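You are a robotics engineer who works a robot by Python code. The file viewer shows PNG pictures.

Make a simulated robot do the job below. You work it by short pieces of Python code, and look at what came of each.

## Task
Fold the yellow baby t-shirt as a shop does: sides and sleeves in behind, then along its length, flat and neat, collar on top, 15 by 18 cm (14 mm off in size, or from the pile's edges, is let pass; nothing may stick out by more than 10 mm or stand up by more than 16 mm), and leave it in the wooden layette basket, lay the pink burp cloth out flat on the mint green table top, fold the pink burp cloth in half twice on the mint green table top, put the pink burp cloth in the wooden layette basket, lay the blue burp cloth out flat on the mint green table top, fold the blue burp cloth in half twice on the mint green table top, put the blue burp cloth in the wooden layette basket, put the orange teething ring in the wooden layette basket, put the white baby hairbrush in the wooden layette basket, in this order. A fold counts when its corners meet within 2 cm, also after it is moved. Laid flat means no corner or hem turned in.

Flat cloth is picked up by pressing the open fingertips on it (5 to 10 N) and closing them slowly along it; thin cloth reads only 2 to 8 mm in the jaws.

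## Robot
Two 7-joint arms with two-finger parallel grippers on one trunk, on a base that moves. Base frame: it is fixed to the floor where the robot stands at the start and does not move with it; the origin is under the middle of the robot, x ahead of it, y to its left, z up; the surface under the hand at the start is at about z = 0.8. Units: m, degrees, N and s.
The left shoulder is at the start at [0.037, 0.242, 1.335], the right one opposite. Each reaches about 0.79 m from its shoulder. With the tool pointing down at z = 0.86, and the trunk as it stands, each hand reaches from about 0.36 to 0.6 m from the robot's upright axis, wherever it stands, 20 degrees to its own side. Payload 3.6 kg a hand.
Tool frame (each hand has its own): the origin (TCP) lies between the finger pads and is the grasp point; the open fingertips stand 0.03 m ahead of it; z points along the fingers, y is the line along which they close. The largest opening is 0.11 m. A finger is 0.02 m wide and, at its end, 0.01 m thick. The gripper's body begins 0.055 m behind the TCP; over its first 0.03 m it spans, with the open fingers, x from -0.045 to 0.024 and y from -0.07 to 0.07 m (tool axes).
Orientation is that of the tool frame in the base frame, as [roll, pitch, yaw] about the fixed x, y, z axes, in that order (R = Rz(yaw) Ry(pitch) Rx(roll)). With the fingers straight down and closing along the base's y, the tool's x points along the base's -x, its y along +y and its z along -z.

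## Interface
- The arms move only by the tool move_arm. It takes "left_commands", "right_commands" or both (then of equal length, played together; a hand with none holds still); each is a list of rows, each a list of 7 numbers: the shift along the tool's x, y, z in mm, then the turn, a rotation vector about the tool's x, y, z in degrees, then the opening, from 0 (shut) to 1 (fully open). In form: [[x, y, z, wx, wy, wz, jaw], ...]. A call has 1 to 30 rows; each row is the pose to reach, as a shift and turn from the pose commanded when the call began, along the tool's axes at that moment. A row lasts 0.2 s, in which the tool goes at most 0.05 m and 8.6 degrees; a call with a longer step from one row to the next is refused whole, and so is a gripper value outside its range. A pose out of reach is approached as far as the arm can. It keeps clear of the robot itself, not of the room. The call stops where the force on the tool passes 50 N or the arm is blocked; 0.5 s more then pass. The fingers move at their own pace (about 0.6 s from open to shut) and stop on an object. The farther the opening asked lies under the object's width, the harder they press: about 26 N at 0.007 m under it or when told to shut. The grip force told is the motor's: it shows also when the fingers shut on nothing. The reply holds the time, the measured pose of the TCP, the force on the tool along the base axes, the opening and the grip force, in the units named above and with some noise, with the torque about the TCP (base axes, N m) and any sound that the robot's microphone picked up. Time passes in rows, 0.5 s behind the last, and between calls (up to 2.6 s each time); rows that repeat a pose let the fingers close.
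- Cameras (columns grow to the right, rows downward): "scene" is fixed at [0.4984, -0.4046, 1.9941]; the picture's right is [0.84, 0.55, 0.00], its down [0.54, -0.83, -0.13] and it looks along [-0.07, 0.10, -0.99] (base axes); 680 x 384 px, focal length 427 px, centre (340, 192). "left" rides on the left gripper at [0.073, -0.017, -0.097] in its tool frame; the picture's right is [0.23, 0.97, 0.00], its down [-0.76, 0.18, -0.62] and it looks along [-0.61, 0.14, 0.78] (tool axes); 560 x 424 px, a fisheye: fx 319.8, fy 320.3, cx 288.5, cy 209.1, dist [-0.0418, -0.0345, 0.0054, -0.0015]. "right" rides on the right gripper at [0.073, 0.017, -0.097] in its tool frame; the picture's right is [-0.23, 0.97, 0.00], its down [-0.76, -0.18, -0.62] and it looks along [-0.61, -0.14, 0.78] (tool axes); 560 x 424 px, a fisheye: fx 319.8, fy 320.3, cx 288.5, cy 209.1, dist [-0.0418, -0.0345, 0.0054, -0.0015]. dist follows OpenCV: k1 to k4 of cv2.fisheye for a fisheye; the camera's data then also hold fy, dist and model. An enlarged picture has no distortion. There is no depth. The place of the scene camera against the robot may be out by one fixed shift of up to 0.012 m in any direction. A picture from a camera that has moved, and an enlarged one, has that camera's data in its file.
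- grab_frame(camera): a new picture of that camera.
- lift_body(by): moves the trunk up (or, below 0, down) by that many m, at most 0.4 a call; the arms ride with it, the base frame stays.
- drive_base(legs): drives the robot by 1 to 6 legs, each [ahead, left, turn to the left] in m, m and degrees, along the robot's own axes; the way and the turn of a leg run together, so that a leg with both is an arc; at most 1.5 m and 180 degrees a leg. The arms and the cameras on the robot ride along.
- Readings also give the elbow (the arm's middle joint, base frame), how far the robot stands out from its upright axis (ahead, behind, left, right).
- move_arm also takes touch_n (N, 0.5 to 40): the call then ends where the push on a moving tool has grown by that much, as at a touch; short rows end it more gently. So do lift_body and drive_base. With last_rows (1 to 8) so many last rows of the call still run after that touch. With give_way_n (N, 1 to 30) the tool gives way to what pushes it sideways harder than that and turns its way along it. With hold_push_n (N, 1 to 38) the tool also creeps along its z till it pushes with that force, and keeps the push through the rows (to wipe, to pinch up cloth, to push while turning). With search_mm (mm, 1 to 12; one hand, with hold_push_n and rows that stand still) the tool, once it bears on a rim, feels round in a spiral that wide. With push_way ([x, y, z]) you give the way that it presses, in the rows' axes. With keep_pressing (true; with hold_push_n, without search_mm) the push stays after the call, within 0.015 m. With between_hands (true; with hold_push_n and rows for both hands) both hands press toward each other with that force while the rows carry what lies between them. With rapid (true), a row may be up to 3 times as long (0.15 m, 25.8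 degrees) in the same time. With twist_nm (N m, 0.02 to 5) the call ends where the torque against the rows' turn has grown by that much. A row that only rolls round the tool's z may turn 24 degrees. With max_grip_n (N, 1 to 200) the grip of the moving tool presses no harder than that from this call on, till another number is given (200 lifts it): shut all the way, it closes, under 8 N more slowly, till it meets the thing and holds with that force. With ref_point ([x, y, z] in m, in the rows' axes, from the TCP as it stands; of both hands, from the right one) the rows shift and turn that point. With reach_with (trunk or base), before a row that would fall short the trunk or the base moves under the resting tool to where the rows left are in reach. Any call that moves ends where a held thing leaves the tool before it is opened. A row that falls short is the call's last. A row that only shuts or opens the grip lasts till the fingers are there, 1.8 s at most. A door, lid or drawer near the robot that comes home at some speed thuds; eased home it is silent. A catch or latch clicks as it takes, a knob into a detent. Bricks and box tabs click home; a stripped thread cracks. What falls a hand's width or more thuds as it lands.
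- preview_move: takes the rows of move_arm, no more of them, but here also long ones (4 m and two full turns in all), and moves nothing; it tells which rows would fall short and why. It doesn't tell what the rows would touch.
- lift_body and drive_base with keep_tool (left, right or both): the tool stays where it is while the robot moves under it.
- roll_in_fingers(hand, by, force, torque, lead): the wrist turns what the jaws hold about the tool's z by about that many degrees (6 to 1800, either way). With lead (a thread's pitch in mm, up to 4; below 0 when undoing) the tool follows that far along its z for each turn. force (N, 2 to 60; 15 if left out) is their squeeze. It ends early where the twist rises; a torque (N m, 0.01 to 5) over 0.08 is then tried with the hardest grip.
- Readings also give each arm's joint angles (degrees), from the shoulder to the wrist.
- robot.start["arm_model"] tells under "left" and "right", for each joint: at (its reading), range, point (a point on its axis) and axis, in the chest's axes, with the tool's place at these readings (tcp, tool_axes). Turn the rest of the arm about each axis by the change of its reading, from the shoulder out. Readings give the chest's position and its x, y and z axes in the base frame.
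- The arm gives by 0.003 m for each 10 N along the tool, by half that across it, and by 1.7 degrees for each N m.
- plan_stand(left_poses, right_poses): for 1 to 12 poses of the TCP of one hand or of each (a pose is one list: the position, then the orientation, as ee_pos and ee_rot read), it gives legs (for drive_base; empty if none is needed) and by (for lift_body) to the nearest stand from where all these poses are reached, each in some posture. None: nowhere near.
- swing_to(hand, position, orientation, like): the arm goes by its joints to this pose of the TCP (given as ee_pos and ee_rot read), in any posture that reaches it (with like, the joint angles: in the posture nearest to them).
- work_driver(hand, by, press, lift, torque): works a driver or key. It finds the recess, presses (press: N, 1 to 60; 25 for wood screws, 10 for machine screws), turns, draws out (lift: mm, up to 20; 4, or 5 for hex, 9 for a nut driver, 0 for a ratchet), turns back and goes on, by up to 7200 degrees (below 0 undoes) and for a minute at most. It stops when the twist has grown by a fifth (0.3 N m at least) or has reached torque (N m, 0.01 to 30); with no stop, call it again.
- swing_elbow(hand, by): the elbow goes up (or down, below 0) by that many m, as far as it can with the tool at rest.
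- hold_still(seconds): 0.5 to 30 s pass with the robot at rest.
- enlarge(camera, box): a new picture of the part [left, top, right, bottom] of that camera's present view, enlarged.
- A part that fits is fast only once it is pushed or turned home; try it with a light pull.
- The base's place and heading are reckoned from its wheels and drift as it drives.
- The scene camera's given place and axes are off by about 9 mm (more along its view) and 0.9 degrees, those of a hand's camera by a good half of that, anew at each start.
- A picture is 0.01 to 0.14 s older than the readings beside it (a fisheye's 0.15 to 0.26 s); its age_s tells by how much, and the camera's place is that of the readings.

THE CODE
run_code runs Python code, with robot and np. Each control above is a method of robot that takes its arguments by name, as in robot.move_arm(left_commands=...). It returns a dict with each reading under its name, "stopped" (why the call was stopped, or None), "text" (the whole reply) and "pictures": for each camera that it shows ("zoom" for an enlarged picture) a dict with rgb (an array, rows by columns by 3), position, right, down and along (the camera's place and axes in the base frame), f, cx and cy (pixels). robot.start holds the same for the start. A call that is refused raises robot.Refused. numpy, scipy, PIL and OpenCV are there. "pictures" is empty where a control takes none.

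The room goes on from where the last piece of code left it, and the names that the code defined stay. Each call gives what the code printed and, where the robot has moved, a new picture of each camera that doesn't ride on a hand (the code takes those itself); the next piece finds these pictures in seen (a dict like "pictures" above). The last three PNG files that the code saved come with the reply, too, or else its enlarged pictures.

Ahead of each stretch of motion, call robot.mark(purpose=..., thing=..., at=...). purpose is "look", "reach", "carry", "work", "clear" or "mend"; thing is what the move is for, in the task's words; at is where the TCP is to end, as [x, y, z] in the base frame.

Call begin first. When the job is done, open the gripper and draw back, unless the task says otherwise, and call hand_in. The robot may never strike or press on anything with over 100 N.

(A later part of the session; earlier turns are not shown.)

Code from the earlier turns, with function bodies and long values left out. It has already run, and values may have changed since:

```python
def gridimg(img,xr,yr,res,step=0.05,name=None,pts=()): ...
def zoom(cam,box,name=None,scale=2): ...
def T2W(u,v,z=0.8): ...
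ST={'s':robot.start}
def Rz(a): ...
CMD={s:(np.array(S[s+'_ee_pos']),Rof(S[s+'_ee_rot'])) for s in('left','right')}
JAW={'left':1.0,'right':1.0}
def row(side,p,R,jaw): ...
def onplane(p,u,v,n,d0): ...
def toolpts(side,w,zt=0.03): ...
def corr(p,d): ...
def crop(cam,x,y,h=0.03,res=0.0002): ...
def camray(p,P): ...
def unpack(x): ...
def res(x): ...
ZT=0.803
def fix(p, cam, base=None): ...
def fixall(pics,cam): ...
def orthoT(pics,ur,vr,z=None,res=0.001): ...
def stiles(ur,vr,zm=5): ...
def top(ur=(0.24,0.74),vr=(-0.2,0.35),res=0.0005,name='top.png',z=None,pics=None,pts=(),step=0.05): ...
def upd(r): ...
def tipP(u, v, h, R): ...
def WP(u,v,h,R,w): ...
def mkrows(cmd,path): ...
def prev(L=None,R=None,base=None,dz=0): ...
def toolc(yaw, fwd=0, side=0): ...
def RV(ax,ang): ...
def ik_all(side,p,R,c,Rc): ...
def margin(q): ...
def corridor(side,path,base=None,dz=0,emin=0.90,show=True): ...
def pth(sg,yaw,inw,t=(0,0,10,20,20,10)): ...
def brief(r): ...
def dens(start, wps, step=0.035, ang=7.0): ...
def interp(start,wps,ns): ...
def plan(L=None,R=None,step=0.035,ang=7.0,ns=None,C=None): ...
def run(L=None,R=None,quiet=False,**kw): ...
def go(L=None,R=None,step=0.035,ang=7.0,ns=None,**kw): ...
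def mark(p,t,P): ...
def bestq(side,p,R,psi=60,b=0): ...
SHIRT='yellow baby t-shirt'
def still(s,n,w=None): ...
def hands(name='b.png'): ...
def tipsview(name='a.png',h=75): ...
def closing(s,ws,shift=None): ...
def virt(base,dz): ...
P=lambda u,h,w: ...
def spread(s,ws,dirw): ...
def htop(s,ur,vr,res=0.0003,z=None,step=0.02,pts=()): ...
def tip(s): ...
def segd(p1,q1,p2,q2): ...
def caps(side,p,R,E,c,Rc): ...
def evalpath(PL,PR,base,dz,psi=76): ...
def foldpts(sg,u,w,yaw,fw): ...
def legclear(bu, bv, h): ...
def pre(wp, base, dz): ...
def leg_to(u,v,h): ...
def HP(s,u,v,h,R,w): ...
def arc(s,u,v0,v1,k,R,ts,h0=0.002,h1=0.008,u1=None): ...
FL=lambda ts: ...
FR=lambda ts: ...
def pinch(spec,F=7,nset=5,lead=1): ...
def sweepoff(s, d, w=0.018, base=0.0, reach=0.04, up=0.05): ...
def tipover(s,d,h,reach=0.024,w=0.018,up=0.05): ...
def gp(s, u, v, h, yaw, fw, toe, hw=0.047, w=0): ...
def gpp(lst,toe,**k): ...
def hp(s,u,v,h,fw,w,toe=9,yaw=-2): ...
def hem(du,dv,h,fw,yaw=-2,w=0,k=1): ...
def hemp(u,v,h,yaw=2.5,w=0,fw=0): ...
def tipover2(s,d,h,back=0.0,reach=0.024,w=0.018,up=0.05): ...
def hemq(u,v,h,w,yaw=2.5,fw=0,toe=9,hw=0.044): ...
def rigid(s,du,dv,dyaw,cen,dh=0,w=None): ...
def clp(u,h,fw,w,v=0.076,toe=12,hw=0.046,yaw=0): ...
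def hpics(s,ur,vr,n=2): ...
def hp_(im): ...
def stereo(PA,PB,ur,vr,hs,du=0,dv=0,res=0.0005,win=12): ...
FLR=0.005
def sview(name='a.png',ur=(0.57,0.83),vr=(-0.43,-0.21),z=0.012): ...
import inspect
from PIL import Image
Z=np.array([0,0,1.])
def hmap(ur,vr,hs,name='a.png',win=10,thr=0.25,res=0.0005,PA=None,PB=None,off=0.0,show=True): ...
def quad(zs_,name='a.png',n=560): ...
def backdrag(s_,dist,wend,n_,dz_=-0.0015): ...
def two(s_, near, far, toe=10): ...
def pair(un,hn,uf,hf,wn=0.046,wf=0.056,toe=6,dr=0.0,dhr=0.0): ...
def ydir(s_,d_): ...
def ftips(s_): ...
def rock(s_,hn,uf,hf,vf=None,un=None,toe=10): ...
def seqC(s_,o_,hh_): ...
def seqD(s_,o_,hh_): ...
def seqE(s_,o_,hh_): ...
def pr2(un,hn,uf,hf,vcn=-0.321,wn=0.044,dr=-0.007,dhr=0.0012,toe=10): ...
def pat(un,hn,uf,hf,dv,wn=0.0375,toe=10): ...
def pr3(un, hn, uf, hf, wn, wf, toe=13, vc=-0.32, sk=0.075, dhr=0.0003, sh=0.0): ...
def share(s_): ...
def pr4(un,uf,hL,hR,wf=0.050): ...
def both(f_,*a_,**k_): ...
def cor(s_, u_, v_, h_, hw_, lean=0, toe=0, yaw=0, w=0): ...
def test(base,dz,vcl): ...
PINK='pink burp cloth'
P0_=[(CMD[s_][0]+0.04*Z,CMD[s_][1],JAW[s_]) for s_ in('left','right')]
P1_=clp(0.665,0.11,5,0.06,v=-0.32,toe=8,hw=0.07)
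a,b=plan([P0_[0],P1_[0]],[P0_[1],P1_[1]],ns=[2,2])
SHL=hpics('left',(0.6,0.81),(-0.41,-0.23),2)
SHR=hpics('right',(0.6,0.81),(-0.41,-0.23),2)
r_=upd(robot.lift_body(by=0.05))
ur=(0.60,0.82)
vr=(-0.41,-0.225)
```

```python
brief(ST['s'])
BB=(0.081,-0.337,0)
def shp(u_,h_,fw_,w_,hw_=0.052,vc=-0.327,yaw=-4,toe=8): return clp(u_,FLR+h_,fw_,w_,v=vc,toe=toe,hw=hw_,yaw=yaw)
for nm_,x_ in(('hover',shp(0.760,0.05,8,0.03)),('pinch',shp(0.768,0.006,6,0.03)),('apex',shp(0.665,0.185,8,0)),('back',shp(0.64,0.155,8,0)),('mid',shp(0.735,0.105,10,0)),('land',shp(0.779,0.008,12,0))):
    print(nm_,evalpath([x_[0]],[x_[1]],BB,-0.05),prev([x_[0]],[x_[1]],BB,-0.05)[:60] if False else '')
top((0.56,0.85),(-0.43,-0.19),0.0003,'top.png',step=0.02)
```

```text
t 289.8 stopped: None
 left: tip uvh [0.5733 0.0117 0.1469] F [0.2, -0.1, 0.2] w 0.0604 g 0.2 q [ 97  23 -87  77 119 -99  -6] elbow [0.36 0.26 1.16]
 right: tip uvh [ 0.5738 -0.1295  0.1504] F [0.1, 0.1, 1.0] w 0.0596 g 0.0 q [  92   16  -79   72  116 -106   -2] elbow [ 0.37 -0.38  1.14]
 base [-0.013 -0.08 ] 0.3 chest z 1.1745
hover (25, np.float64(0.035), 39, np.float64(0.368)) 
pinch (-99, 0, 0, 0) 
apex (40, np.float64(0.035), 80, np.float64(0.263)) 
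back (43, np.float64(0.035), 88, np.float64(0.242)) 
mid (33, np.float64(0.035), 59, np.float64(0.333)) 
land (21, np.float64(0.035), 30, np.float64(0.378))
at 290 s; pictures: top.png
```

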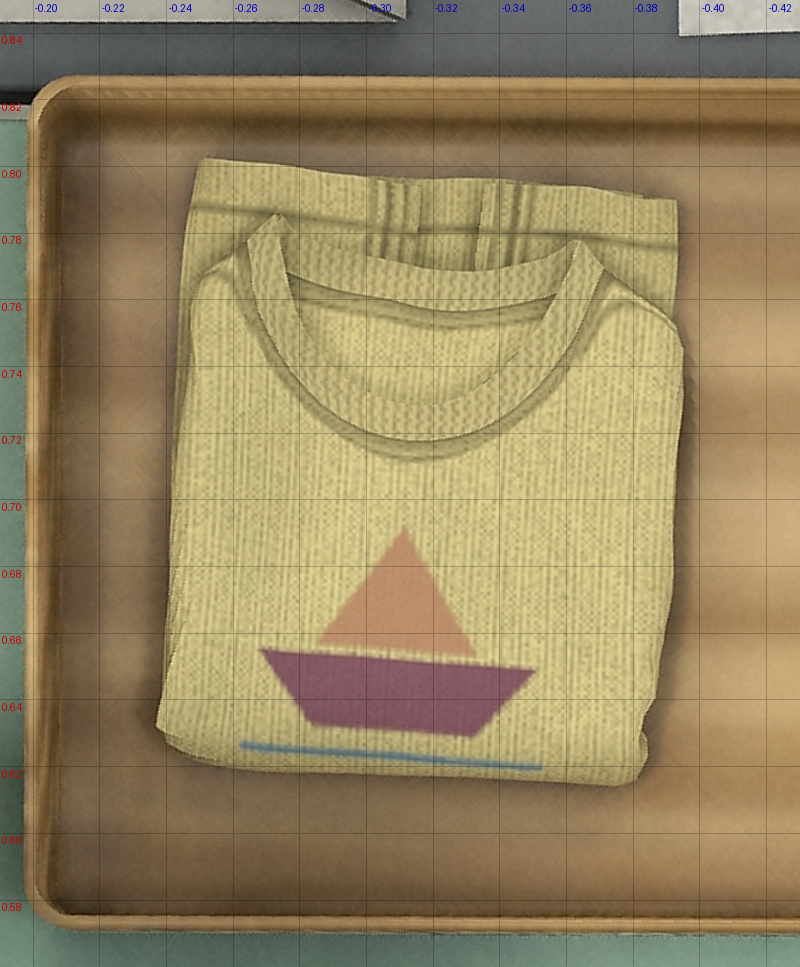

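```python
mark('mend',SHIRT,T2W(0.75,-0.275,ZT+0.06))
upd(robot.drive_base(legs=[leg_to(0.081,-0.337,0)])); r_=upd(robot.lift_body(by=-0.048)); brief(r_)
P1_=shp(0.755,0.05,12,0.034,hw_=0.057,vc=-0.323)
a,b=plan([P1_[0]],[P1_[1]],step=0.035); t_=prev(a,b); print(t_)
if t_.startswith('every'):
    run(a,b); sview('sv.png',(0.56,0.84),(-0.43,-0.20),0.012); hands()
```

```text
t 293.4 stopped: None
 left: tip uvh [ 0.6671 -0.2526  0.1015] F [0.2, -0.4, -0.4] w 0.0604 g 0.0 q [  95   25  -80   82  117 -105    0] elbow [0.47 0.   1.1 ]
 right: tip uvh [ 0.6674 -0.3936  0.1047] F [-0.8, 0.3, 1.4] w 0.0596 g 0.0 q [  94   18  -78   78  116 -108    2] elbow [ 0.48 -0.65  1.09]
 base [ 0.079 -0.338] -0.1 chest z 1.1277
every row is in reach
t 294.6 stopped: None
 left: tip uvh [ 0.7596 -0.2665  0.0501] F [0.3, -0.2, -0.2] w 0.0338 g 0.1 q [ 90  12 -76  55 100 -93 -26] elbow [ 0.48 -0.06  1.06]
 right: tip uvh [ 0.7509 -0.3797  0.0511] F [-0.4, 0.9, 1.3] w 0.0338 g 0.1 q [ 89   6 -76  53  97 -94 -13] elbow [ 0.48 -0.59  1.06]
 base [ 0.079 -0.338] -0.1 chest z 1.1276
  ["left joints allow a turn about the tool's z of: [140.0, -200.0]", "right joints allow a turn about the tool's z of: [190.0, -160.0]"]
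at 295 s; pictures: scene, sv.png, b.png
```

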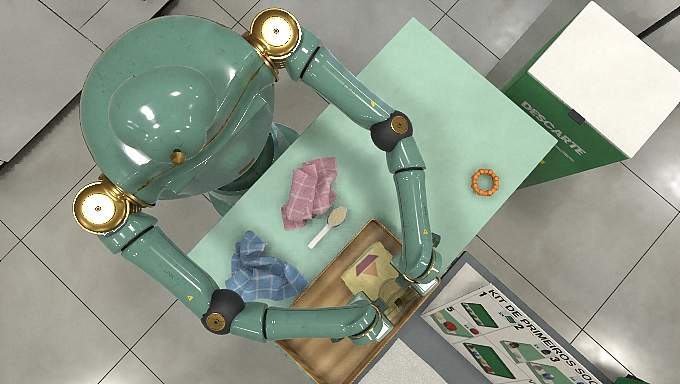

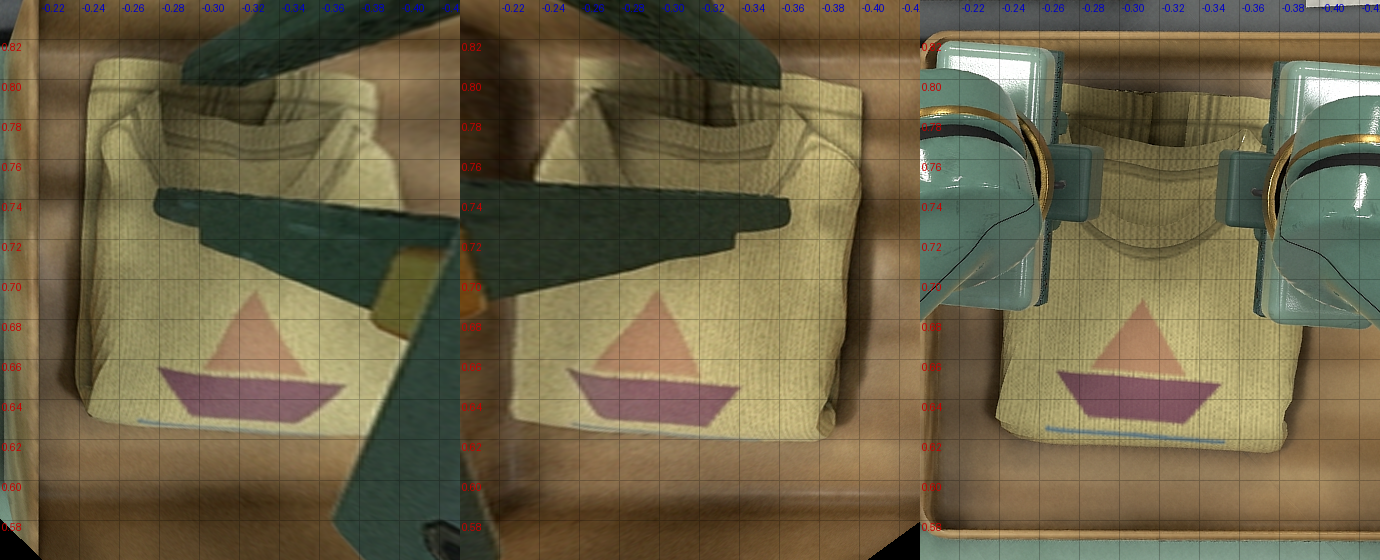

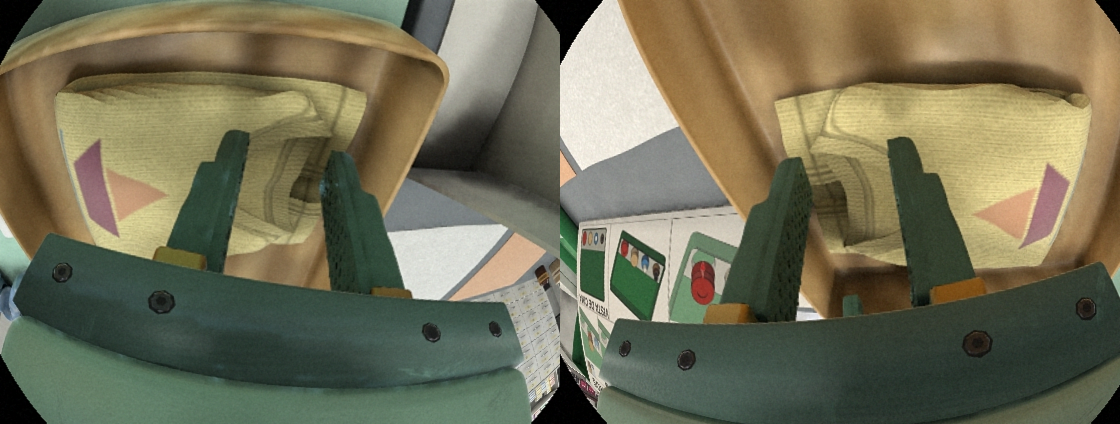

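```python
NS={'left':(0.760,-0.265),'right':(0.750,-0.380)}; HS={'left':0.0047,'right':0.0031}
def shq(s_,du,dh,lean,gap=0.039,dv=0.0,toe=8,sk=-0.06):
    u_,v_=NS[s_]; a_=np.radians(lean); hn_=FLR+HS[s_]+dh+0.01*max(np.sin(a_),0)
    return two(s_,(u_+du,v_+dv,hn_),(u_+du+gap*np.cos(a_),v_+dv+sk*gap,hn_+gap*np.sin(a_)),toe)
S_=[both(shq,0,0.012,13),both(shq,0,0,13),both(shq,-0.024,0,5)]
a,b=plan([x_[0] for x_ in S_],[x_[1] for x_ in S_],ns=[2,2,4]); t_=prev(a,b); print(t_)
mark('mend',SHIRT,S_[-1][0][0])
if t_.startswith('every'):
    run(a,b); print(share('left'),share('right')); sview('sv.png',(0.56,0.84),(-0.43,-0.20),0.012)
    quad([zoom('left',[180,70,400,260]),zoom('right',[160,70,380,260])],n=700)
```

```text
every row is in reach
t 296.7 stopped: None
 left: tip uvh [ 0.7554 -0.2661  0.0081] F [1.4, -1.0, 4.2] w 0.0336 g 0.1 q [ 87   4 -74  38 102 -95 -34] elbow [ 0.48 -0.11  1.05]
 right: tip uvh [ 0.7464 -0.3807  0.0087] F [0.3, -0.5, 3.7] w 0.0336 g 0.0 q [ 86   1 -73  39  99 -94 -22] elbow [ 0.48 -0.56  1.05]
 base [ 0.079 -0.338] -0.1 chest z 1.1276
  ["left joints allow a turn about the tool's z of: [140.0, -210.0]", "right joints allow a turn about the tool's z of: [190.0, -150.0]"]
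(np.float64(5.2), np.float64(-0.6)) (np.float64(2.3), np.float64(0.5))
at 297 s; pictures: scene, sv.png, a.png
```

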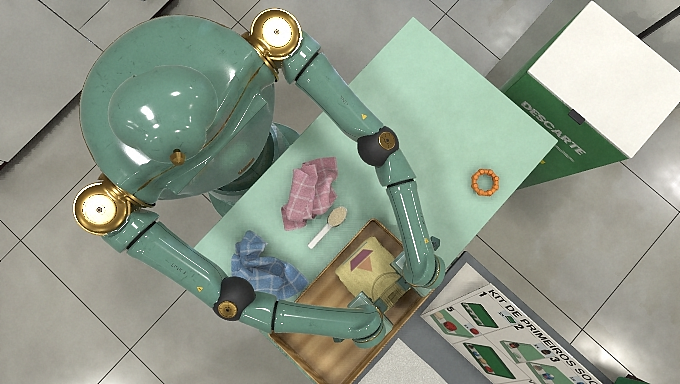

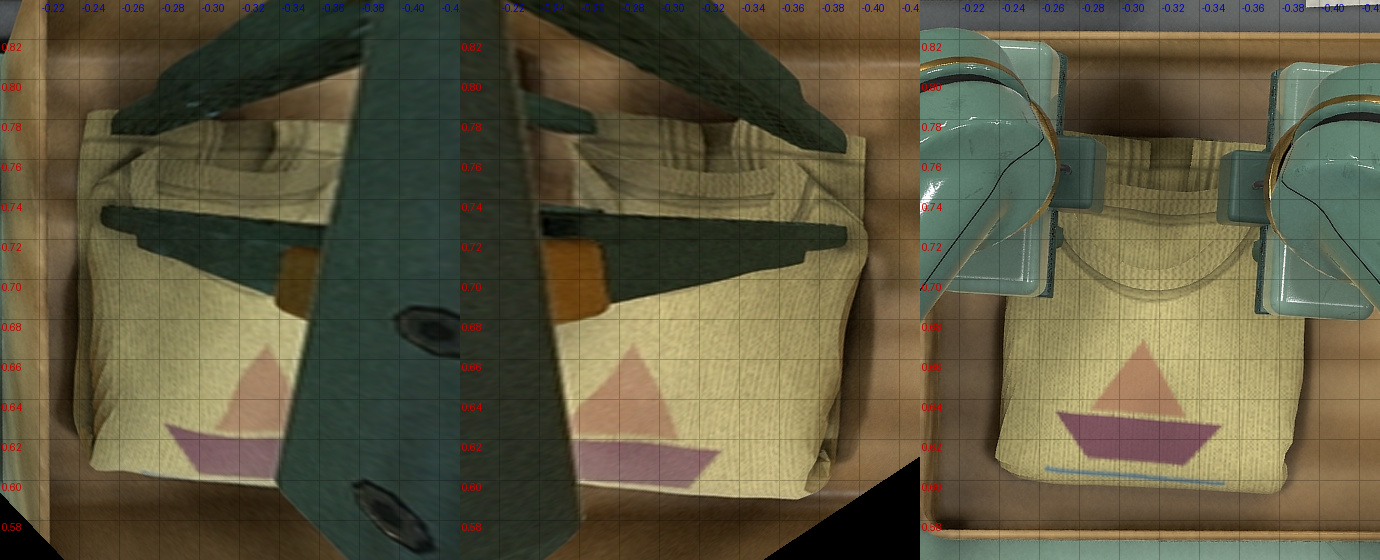

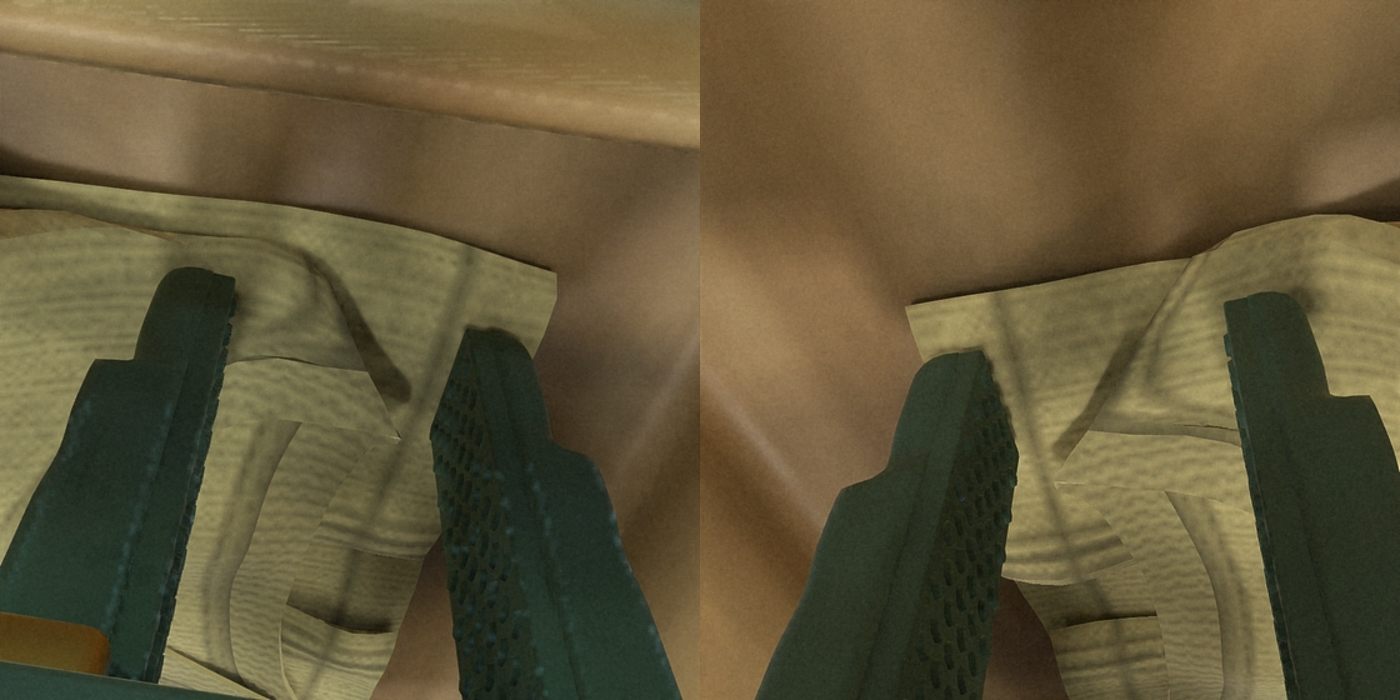

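```python
gs_=[0.039,0.034,0.029,0.024,0.019,0.014,0.009,0.007,0.007,0.007]; ls_=[5,5.5,6,7,8,9,9,9,9,9]
js_=[0.035,0.035,0.030,0.025,0.020,0.015,0.010,0.0,0.0,0.0]
PQ={s_:[shq(s_,-0.024,0,l_,gap=g_)[:2]+(j_/0.11,) for g_,l_,j_ in zip(gs_,ls_,js_)] for s_ in('left','right')}
mark('mend',SHIRT,PQ['left'][-1][0]); run(PQ['left'],PQ['right'])
quad([zoom('left',[180,70,400,260]),zoom('right',[160,70,380,260])],n=700)
def sh0(du,dh,lean=9,dv=0): return [shq(s_,du,dh,lean,gap=0.007,dv=dv)[:2]+(0.0,) for s_ in('left','right')]
P1_=sh0(-0.026,0.025); a,b=plan([P1_[0]],[P1_[1]],ns=[3]); run(a,b)
hands('b.png'); sview('sv.png',(0.56,0.84),(-0.43,-0.20),0.012)
```

```text
t 298.7 stopped: None
 left: tip uvh [ 0.7404 -0.2652  0.0074] F [1.3, -0.4, 4.1] w 0.003 g 10.9 q [ 85  12 -76  56  98 -92 -25] elbow [ 0.47 -0.06  1.04]
 right: tip uvh [ 0.7296 -0.3808  0.0071] F [0.9, -0.5, 6.9] w 0.0023 g 8.5 q [ 84   7 -75  56  95 -94 -13] elbow [ 0.47 -0.59  1.04]
 base [ 0.079 -0.338] -0.1 chest z 1.1276
  ["left joints allow a turn about the tool's z of: [140.0, -200.0]", "right joints allow a turn about the tool's z of: [190.0, -160.0]"]
t 299.8 stopped: None
 left: tip uvh [ 0.7367 -0.2646  0.0303] F [0.3, -0.2, -0.7] w 0.0029 g 10.7 q [ 88  14 -77  59 102 -95 -22] elbow [ 0.48 -0.05  1.05]
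 right: tip uvh [ 0.7267 -0.3807  0.0295] F [-0.6, 0.1, 1.5] w 0.0022 g 8.2 q [ 87   9 -77  59  99 -95 -10] elbow [ 0.48 -0.61  1.05]
 base [ 0.079 -0.338] -0.1 chest z 1.1267
  ["left joints allow a turn about the tool's z of: [150.0, -200.0]", "right joints allow a turn about the tool's z of: [180.0, -160.0]"]
at 300 s; pictures: scene, a.png, b.png, sv.png
```

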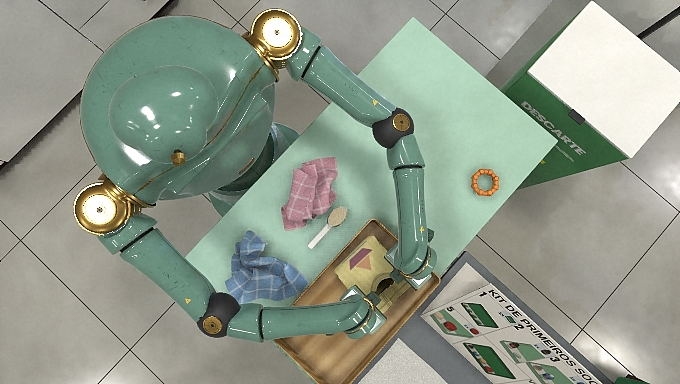

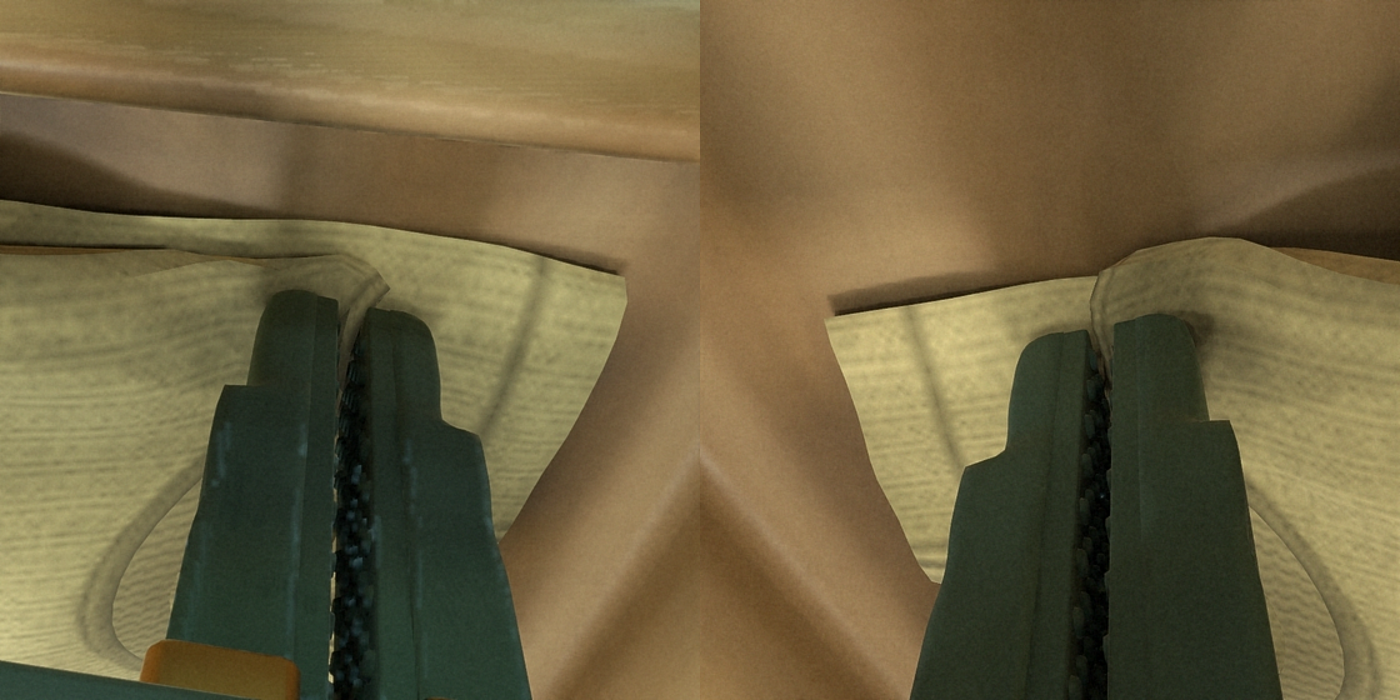

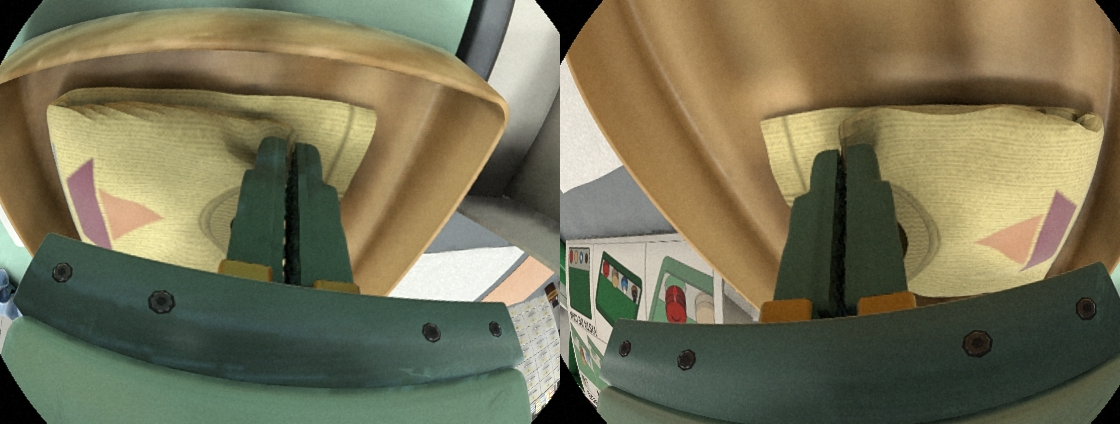

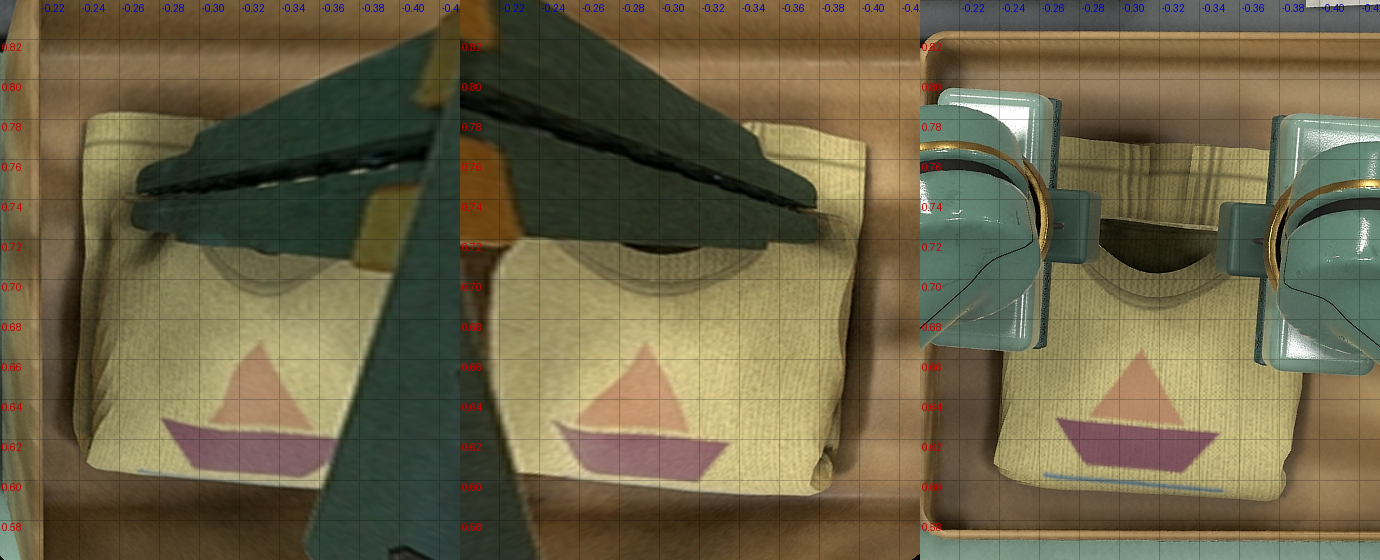

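```python
def shw(u_,h_,lean=9,sk=0.0,vc=-0.319,hw_=0.0578,w=0.0,toe=8):
    return clp(u_,FLR+h_,lean,w,v=vc,toe=toe,hw=hw_,yaw=sk)
S_=[shw(0.737,0.075,9,-4,-0.322),shw(0.718,0.122,8,-2,-0.320),shw(0.672,0.176,6,-0.5,-0.319)]
a,b=plan([x_[0] for x_ in S_],[x_[1] for x_ in S_],ns=[3,3,4]); t_=prev(a,b); print(t_)
mark('mend',SHIRT,S_[-1][0][0])
if t_.startswith('every'):
    run(a,b); hands('b.png'); sview('sv.png',(0.56,0.84),(-0.43,-0.20),0.006)
```

```text
every row is in reach
t 302.2 stopped: None
 left: tip uvh [ 0.6729 -0.2611  0.1758] F [-0.1, -0.4, -0.4] w 0.0029 g 10.0 q [ 103   22  -78   80  125 -113    4] elbow [ 0.47 -0.01  1.13]
 right: tip uvh [ 0.6726 -0.3766  0.1777] F [-0.7, 0.5, 0.8] w 0.0022 g 8.1 q [ 102   14  -75   75  123 -116    8] elbow [ 0.48 -0.63  1.13]
 base [ 0.079 -0.338] -0.1 chest z 1.1267
  ["left joints allow a turn about the tool's z of: [200.0, -200.0]", "right joints allow a turn about the tool's z of: [200.0, -200.0]"]
at 304 s; pictures: scene, b.png, sv.png
```

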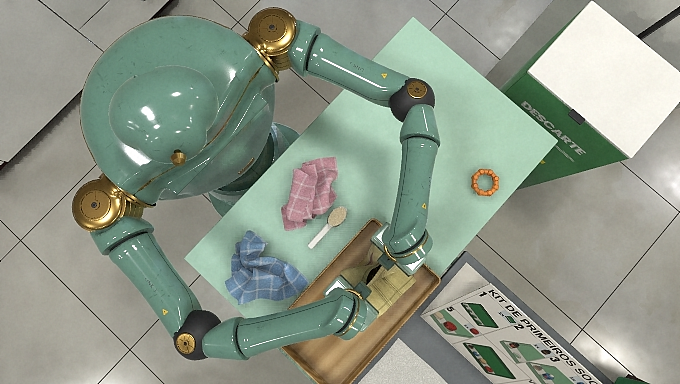

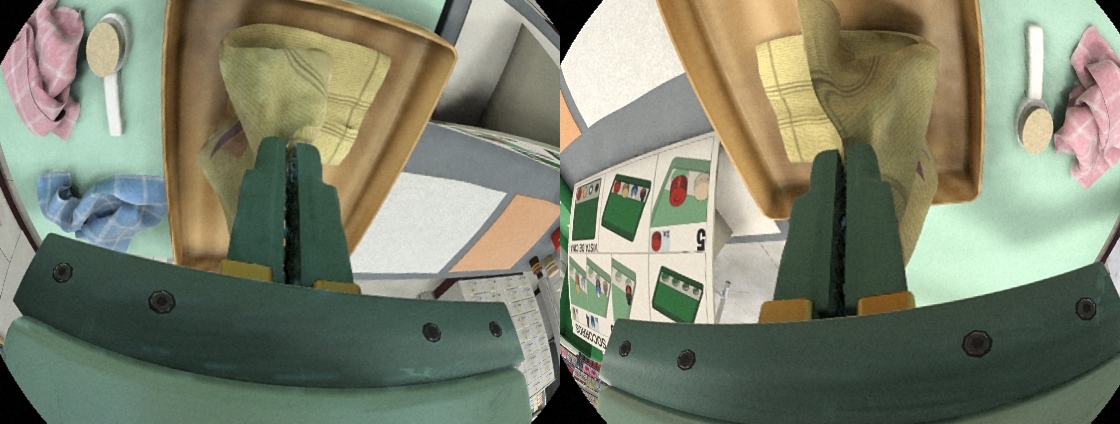

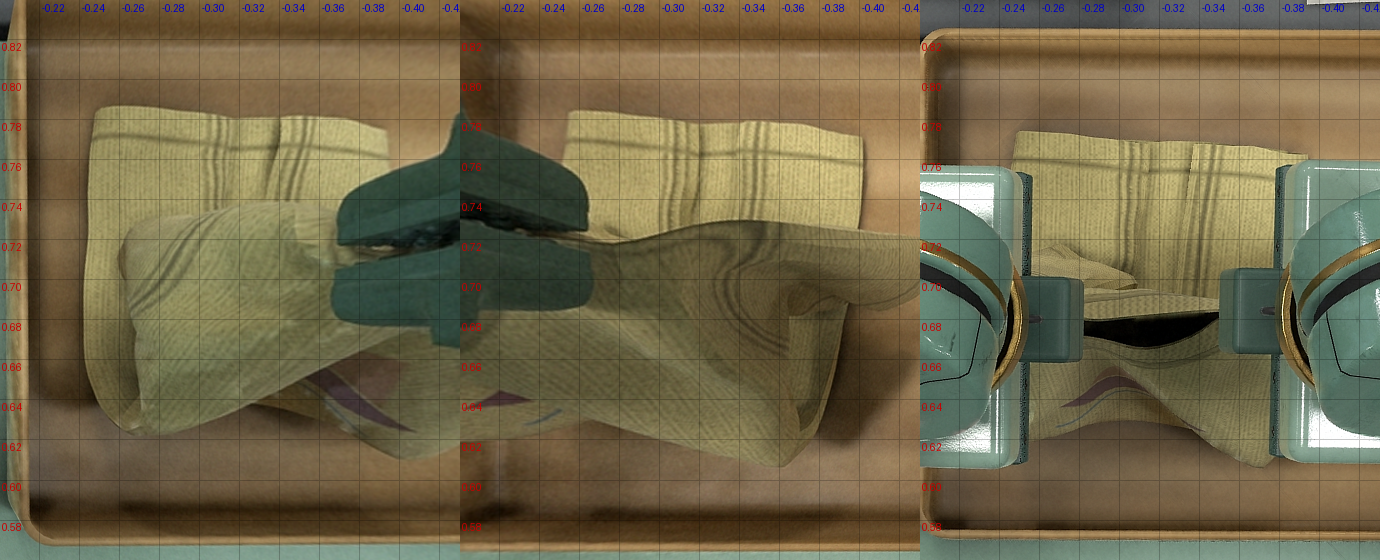

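```python
quad([zoom('left',[180,0,420,220]),zoom('right',[160,0,400,220])],n=750)
zoom('scene',[320,235,430,345],'b.png',scale=1.6)
```

```text
at 306 s; pictures: a.png, b.png
```

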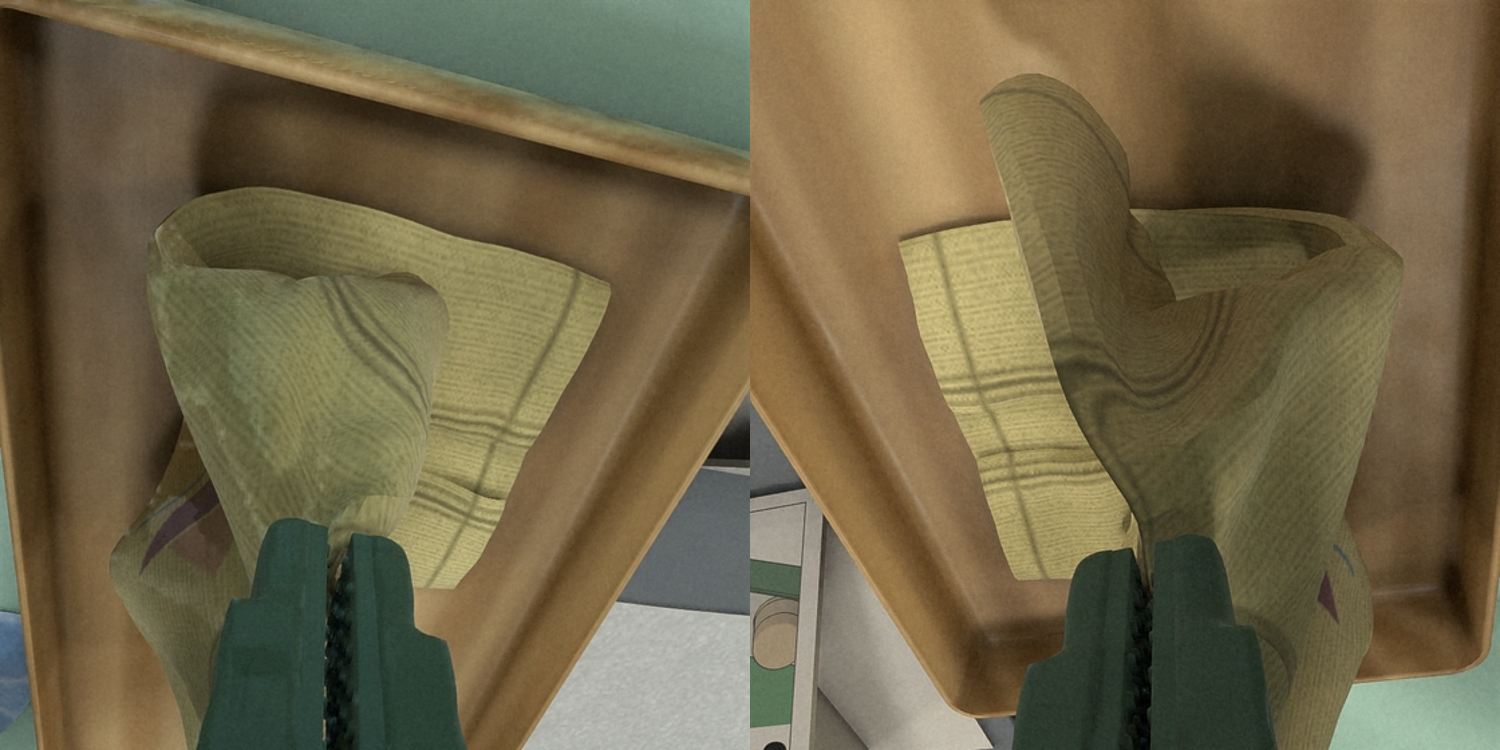

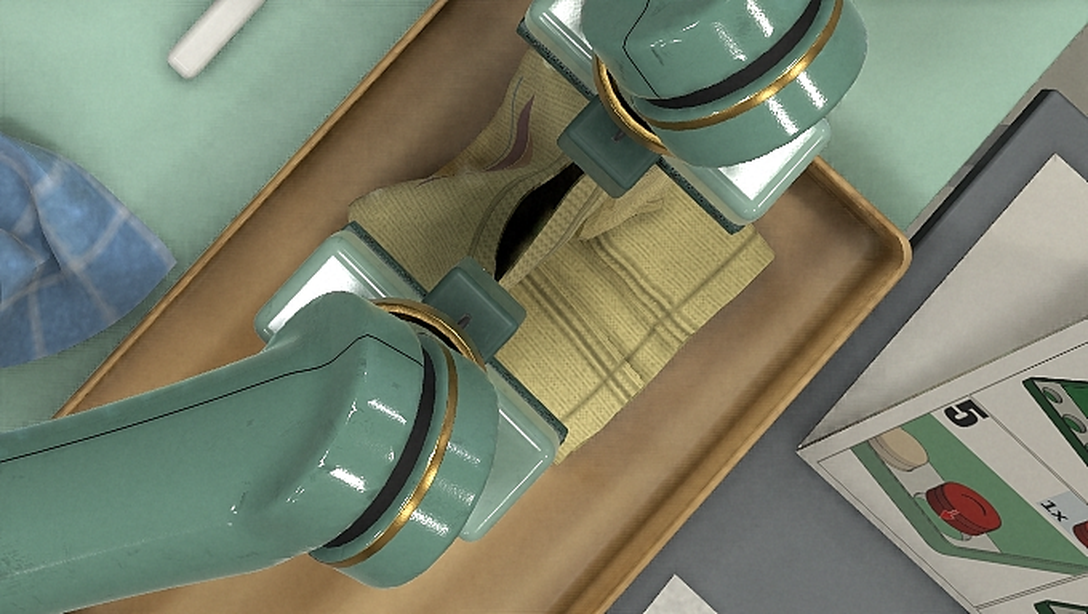

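```python
def shx(u_,h_,lean,tw,inw,sk=-0.5,vc=-0.319,twl=0):
    l_,r_=shw(u_,h_,lean,sk,vc)
    o_=Rz(sk)[:2,:2]@np.array([0,-0.0578+inw]); R_=Rz(sk)@toolc(90+tw,lean,8+tw*0.08)
    o2_=Rz(sk)[:2,:2]@np.array([0,0.0578]); R2_=Rz(sk)@toolc(-90-twl,lean,-8)
    return HP('left',u_+o2_[0],vc+o2_[1],FLR+h_,R2_,0),HP('right',u_+o_[0],vc+o_[1],FLR+h_,R_,0)
S_=[shx(0.675,0.176,6,75,0.010)]
print(evalpath([S_[0][0]],[S_[0][1]],None,0))
a,b=plan([x_[0] for x_ in S_],[x_[1] for x_ in S_],ang=8); t_=prev(a,b); print(len(a),t_)
mark('mend',SHIRT,S_[-1][1][0])
if t_.startswith('every'):
    run(a,b); hands('b.png'); zoom('scene',[320,235,430,345],'a.png',scale=1.6)
```

```text
(40, np.float64(0.013), 75, np.float64(0.284))
10 every row is in reach
t 308.3 stopped: None
 left: tip uvh [ 0.6755 -0.261   0.1763] F [0.1, -0.4, -0.3] w 0.0029 g 10.0 q [ 103   22  -78   79  125 -113    3] elbow [ 0.48 -0.01  1.13]
 right: tip uvh [ 0.674  -0.3664  0.1773] F [-0.4, 0.4, 1.2] w 0.0023 g 8.4 q [  92   12  -60   76  118 -123  -65] elbow [ 0.48 -0.63  1.08]
 base [ 0.079 -0.338] -0.1 chest z 1.1267
  ["left joints allow a turn about the tool's z of: [200.0, -200.0]", "right joints allow a turn about the tool's z of: [280.0, -120.0]"]
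at 309 s; pictures: scene, b.png, a.png
```

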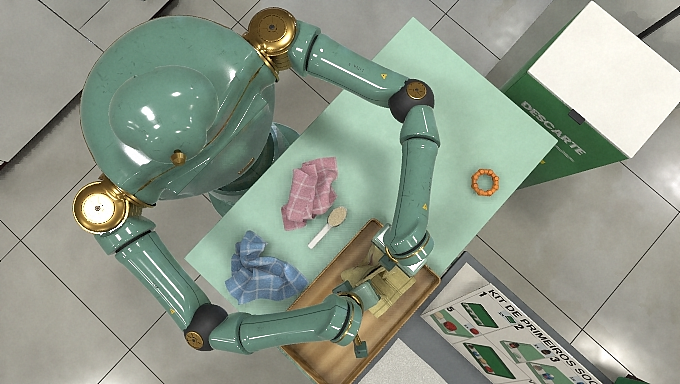

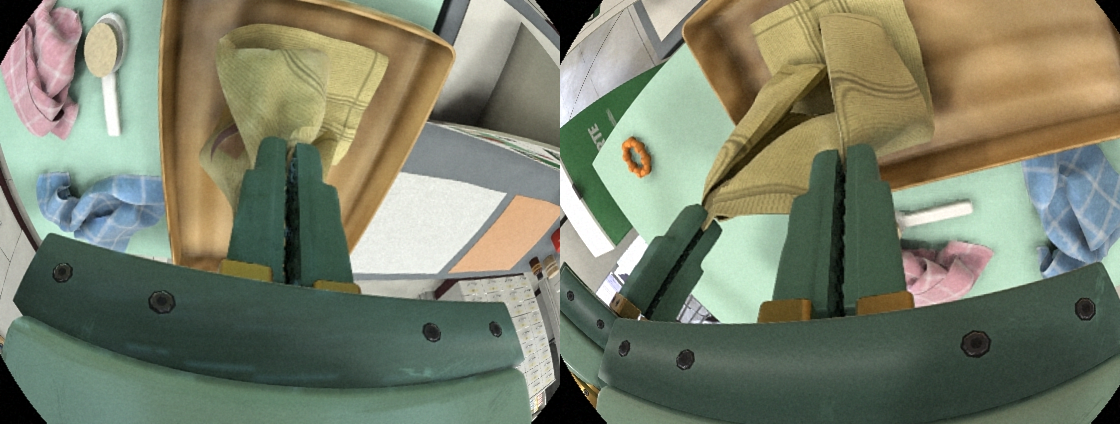

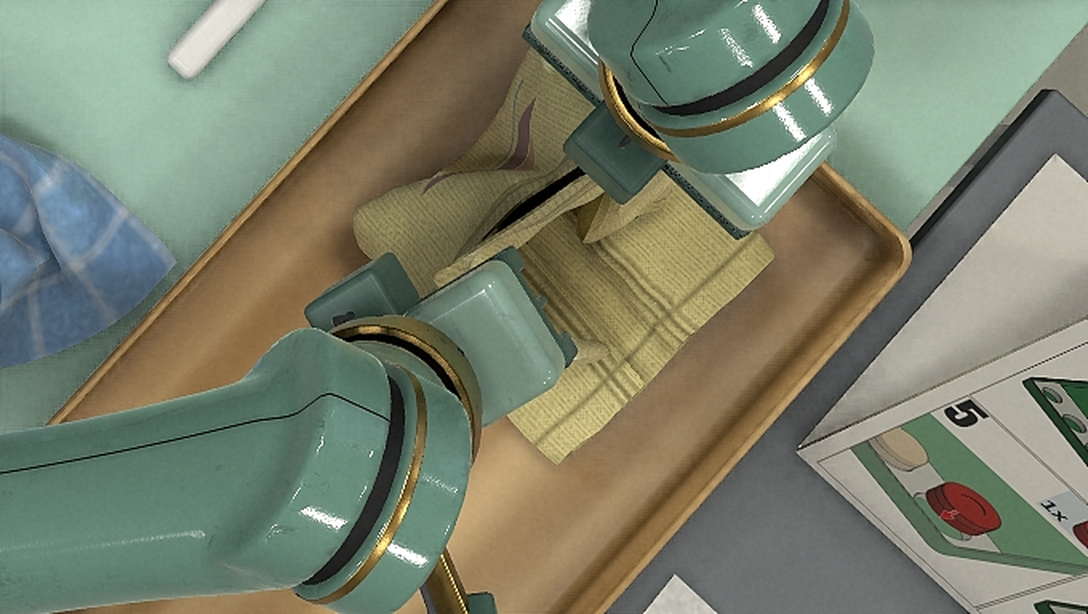

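```python
zr_=zoom('right',[130,0,400,240],'a.png',scale=1.8); zs_=zoom('scene',[345,265,415,335],'b.png',scale=1.5)
print(zr_['rgb'].shape,zs_['rgb'].shape)
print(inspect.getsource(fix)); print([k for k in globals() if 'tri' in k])
```

```text
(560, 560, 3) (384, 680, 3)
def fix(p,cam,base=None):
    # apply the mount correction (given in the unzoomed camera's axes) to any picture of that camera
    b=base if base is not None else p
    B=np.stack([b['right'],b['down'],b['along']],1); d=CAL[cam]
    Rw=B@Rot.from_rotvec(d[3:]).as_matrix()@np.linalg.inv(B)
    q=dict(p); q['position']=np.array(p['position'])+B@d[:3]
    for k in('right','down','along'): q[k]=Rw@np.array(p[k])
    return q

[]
at 309 s; pictures: a.png, b.png
```

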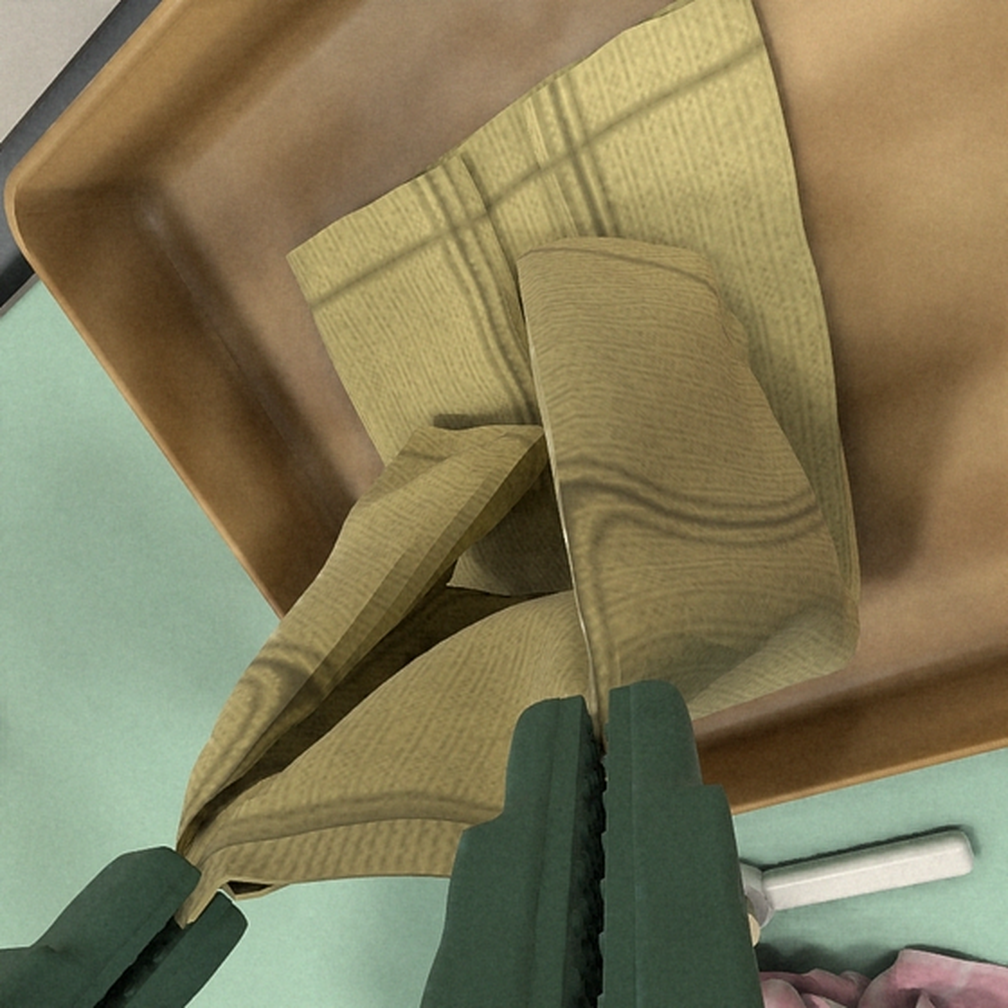

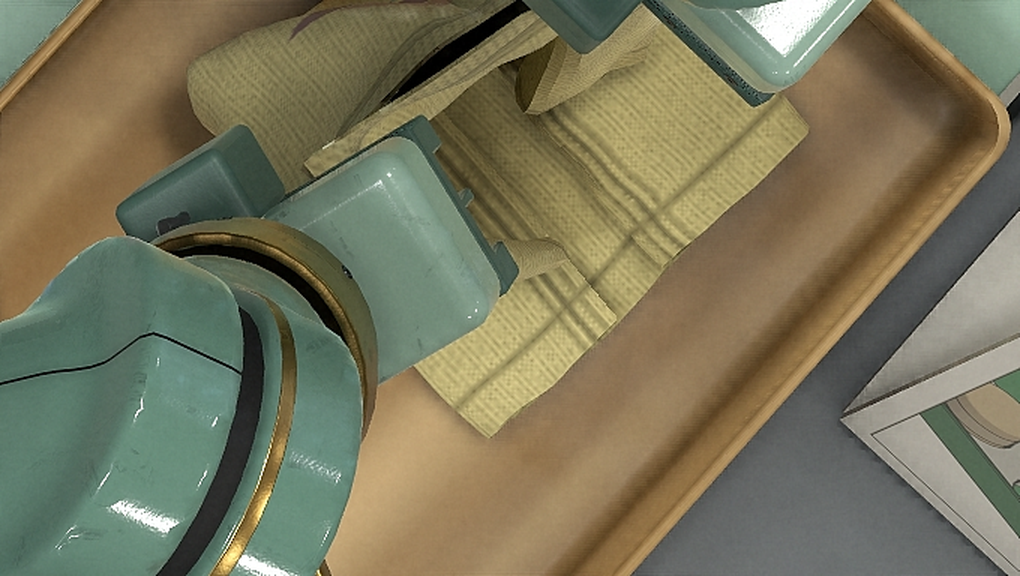

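```python
def shy(u_,h_,lean,twl,twr,tol,tor,inl,inr,sk=-0.5,vc=-0.319,hw_=0.0578):
    o_=[]
    for s_,sg_,tw_,to_,in_ in(('left',1,twl,tol,inl),('right',-1,twr,tor,inr)):
        d_=Rz(sk)[:2,:2]@np.array([0,sg_*(hw_-in_)]); R_=Rz(sk)@toolc(-sg_*(90+tw_),lean,-sg_*to_)
        o_.append(HP(s_,u_+d_[0],vc+d_[1],FLR+h_,R_,0))
    return o_
S_=[shy(0.630,0.162,4,60,90,22,26,0.008,0.012)]
a,b=plan([x_[0] for x_ in S_],[x_[1] for x_ in S_],ang=8); t_=prev(a,b); print(len(a),t_,evalpath(a,b,None,0))
mark('mend',SHIRT,S_[-1][1][0])
if t_.startswith('every'):
    run(a,b); hands('b.png'); quad([zoom('left',[150,0,420,250]),zoom('right',[130,0,400,250])],n=750)
```

```text
8 every row is in reach (41, np.float64(0.018), 78, np.float64(0.265))
t 311.9 stopped: None
 left: tip uvh [ 0.6298 -0.2695  0.163 ] F [0.4, -0.7, -0.5] w 0.0028 g 9.8 q [  87   29  -61   94  123 -112  -54] elbow [0.46 0.03 1.07]
 right: tip uvh [ 0.6298 -0.3648  0.1636] F [-0.7, 0.0, 1.5] w 0.0023 g 8.4 q [  81   20  -52   92  117 -117  -79] elbow [ 0.46 -0.67  1.03]
 base [ 0.079 -0.338] -0.1 chest z 1.1267
  ["left joints allow a turn about the tool's z of: [140.0, -270.0]", "right joints allow a turn about the tool's z of: [300.0, -110.0]"]
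at 312 s; pictures: scene, b.png, a.png
```

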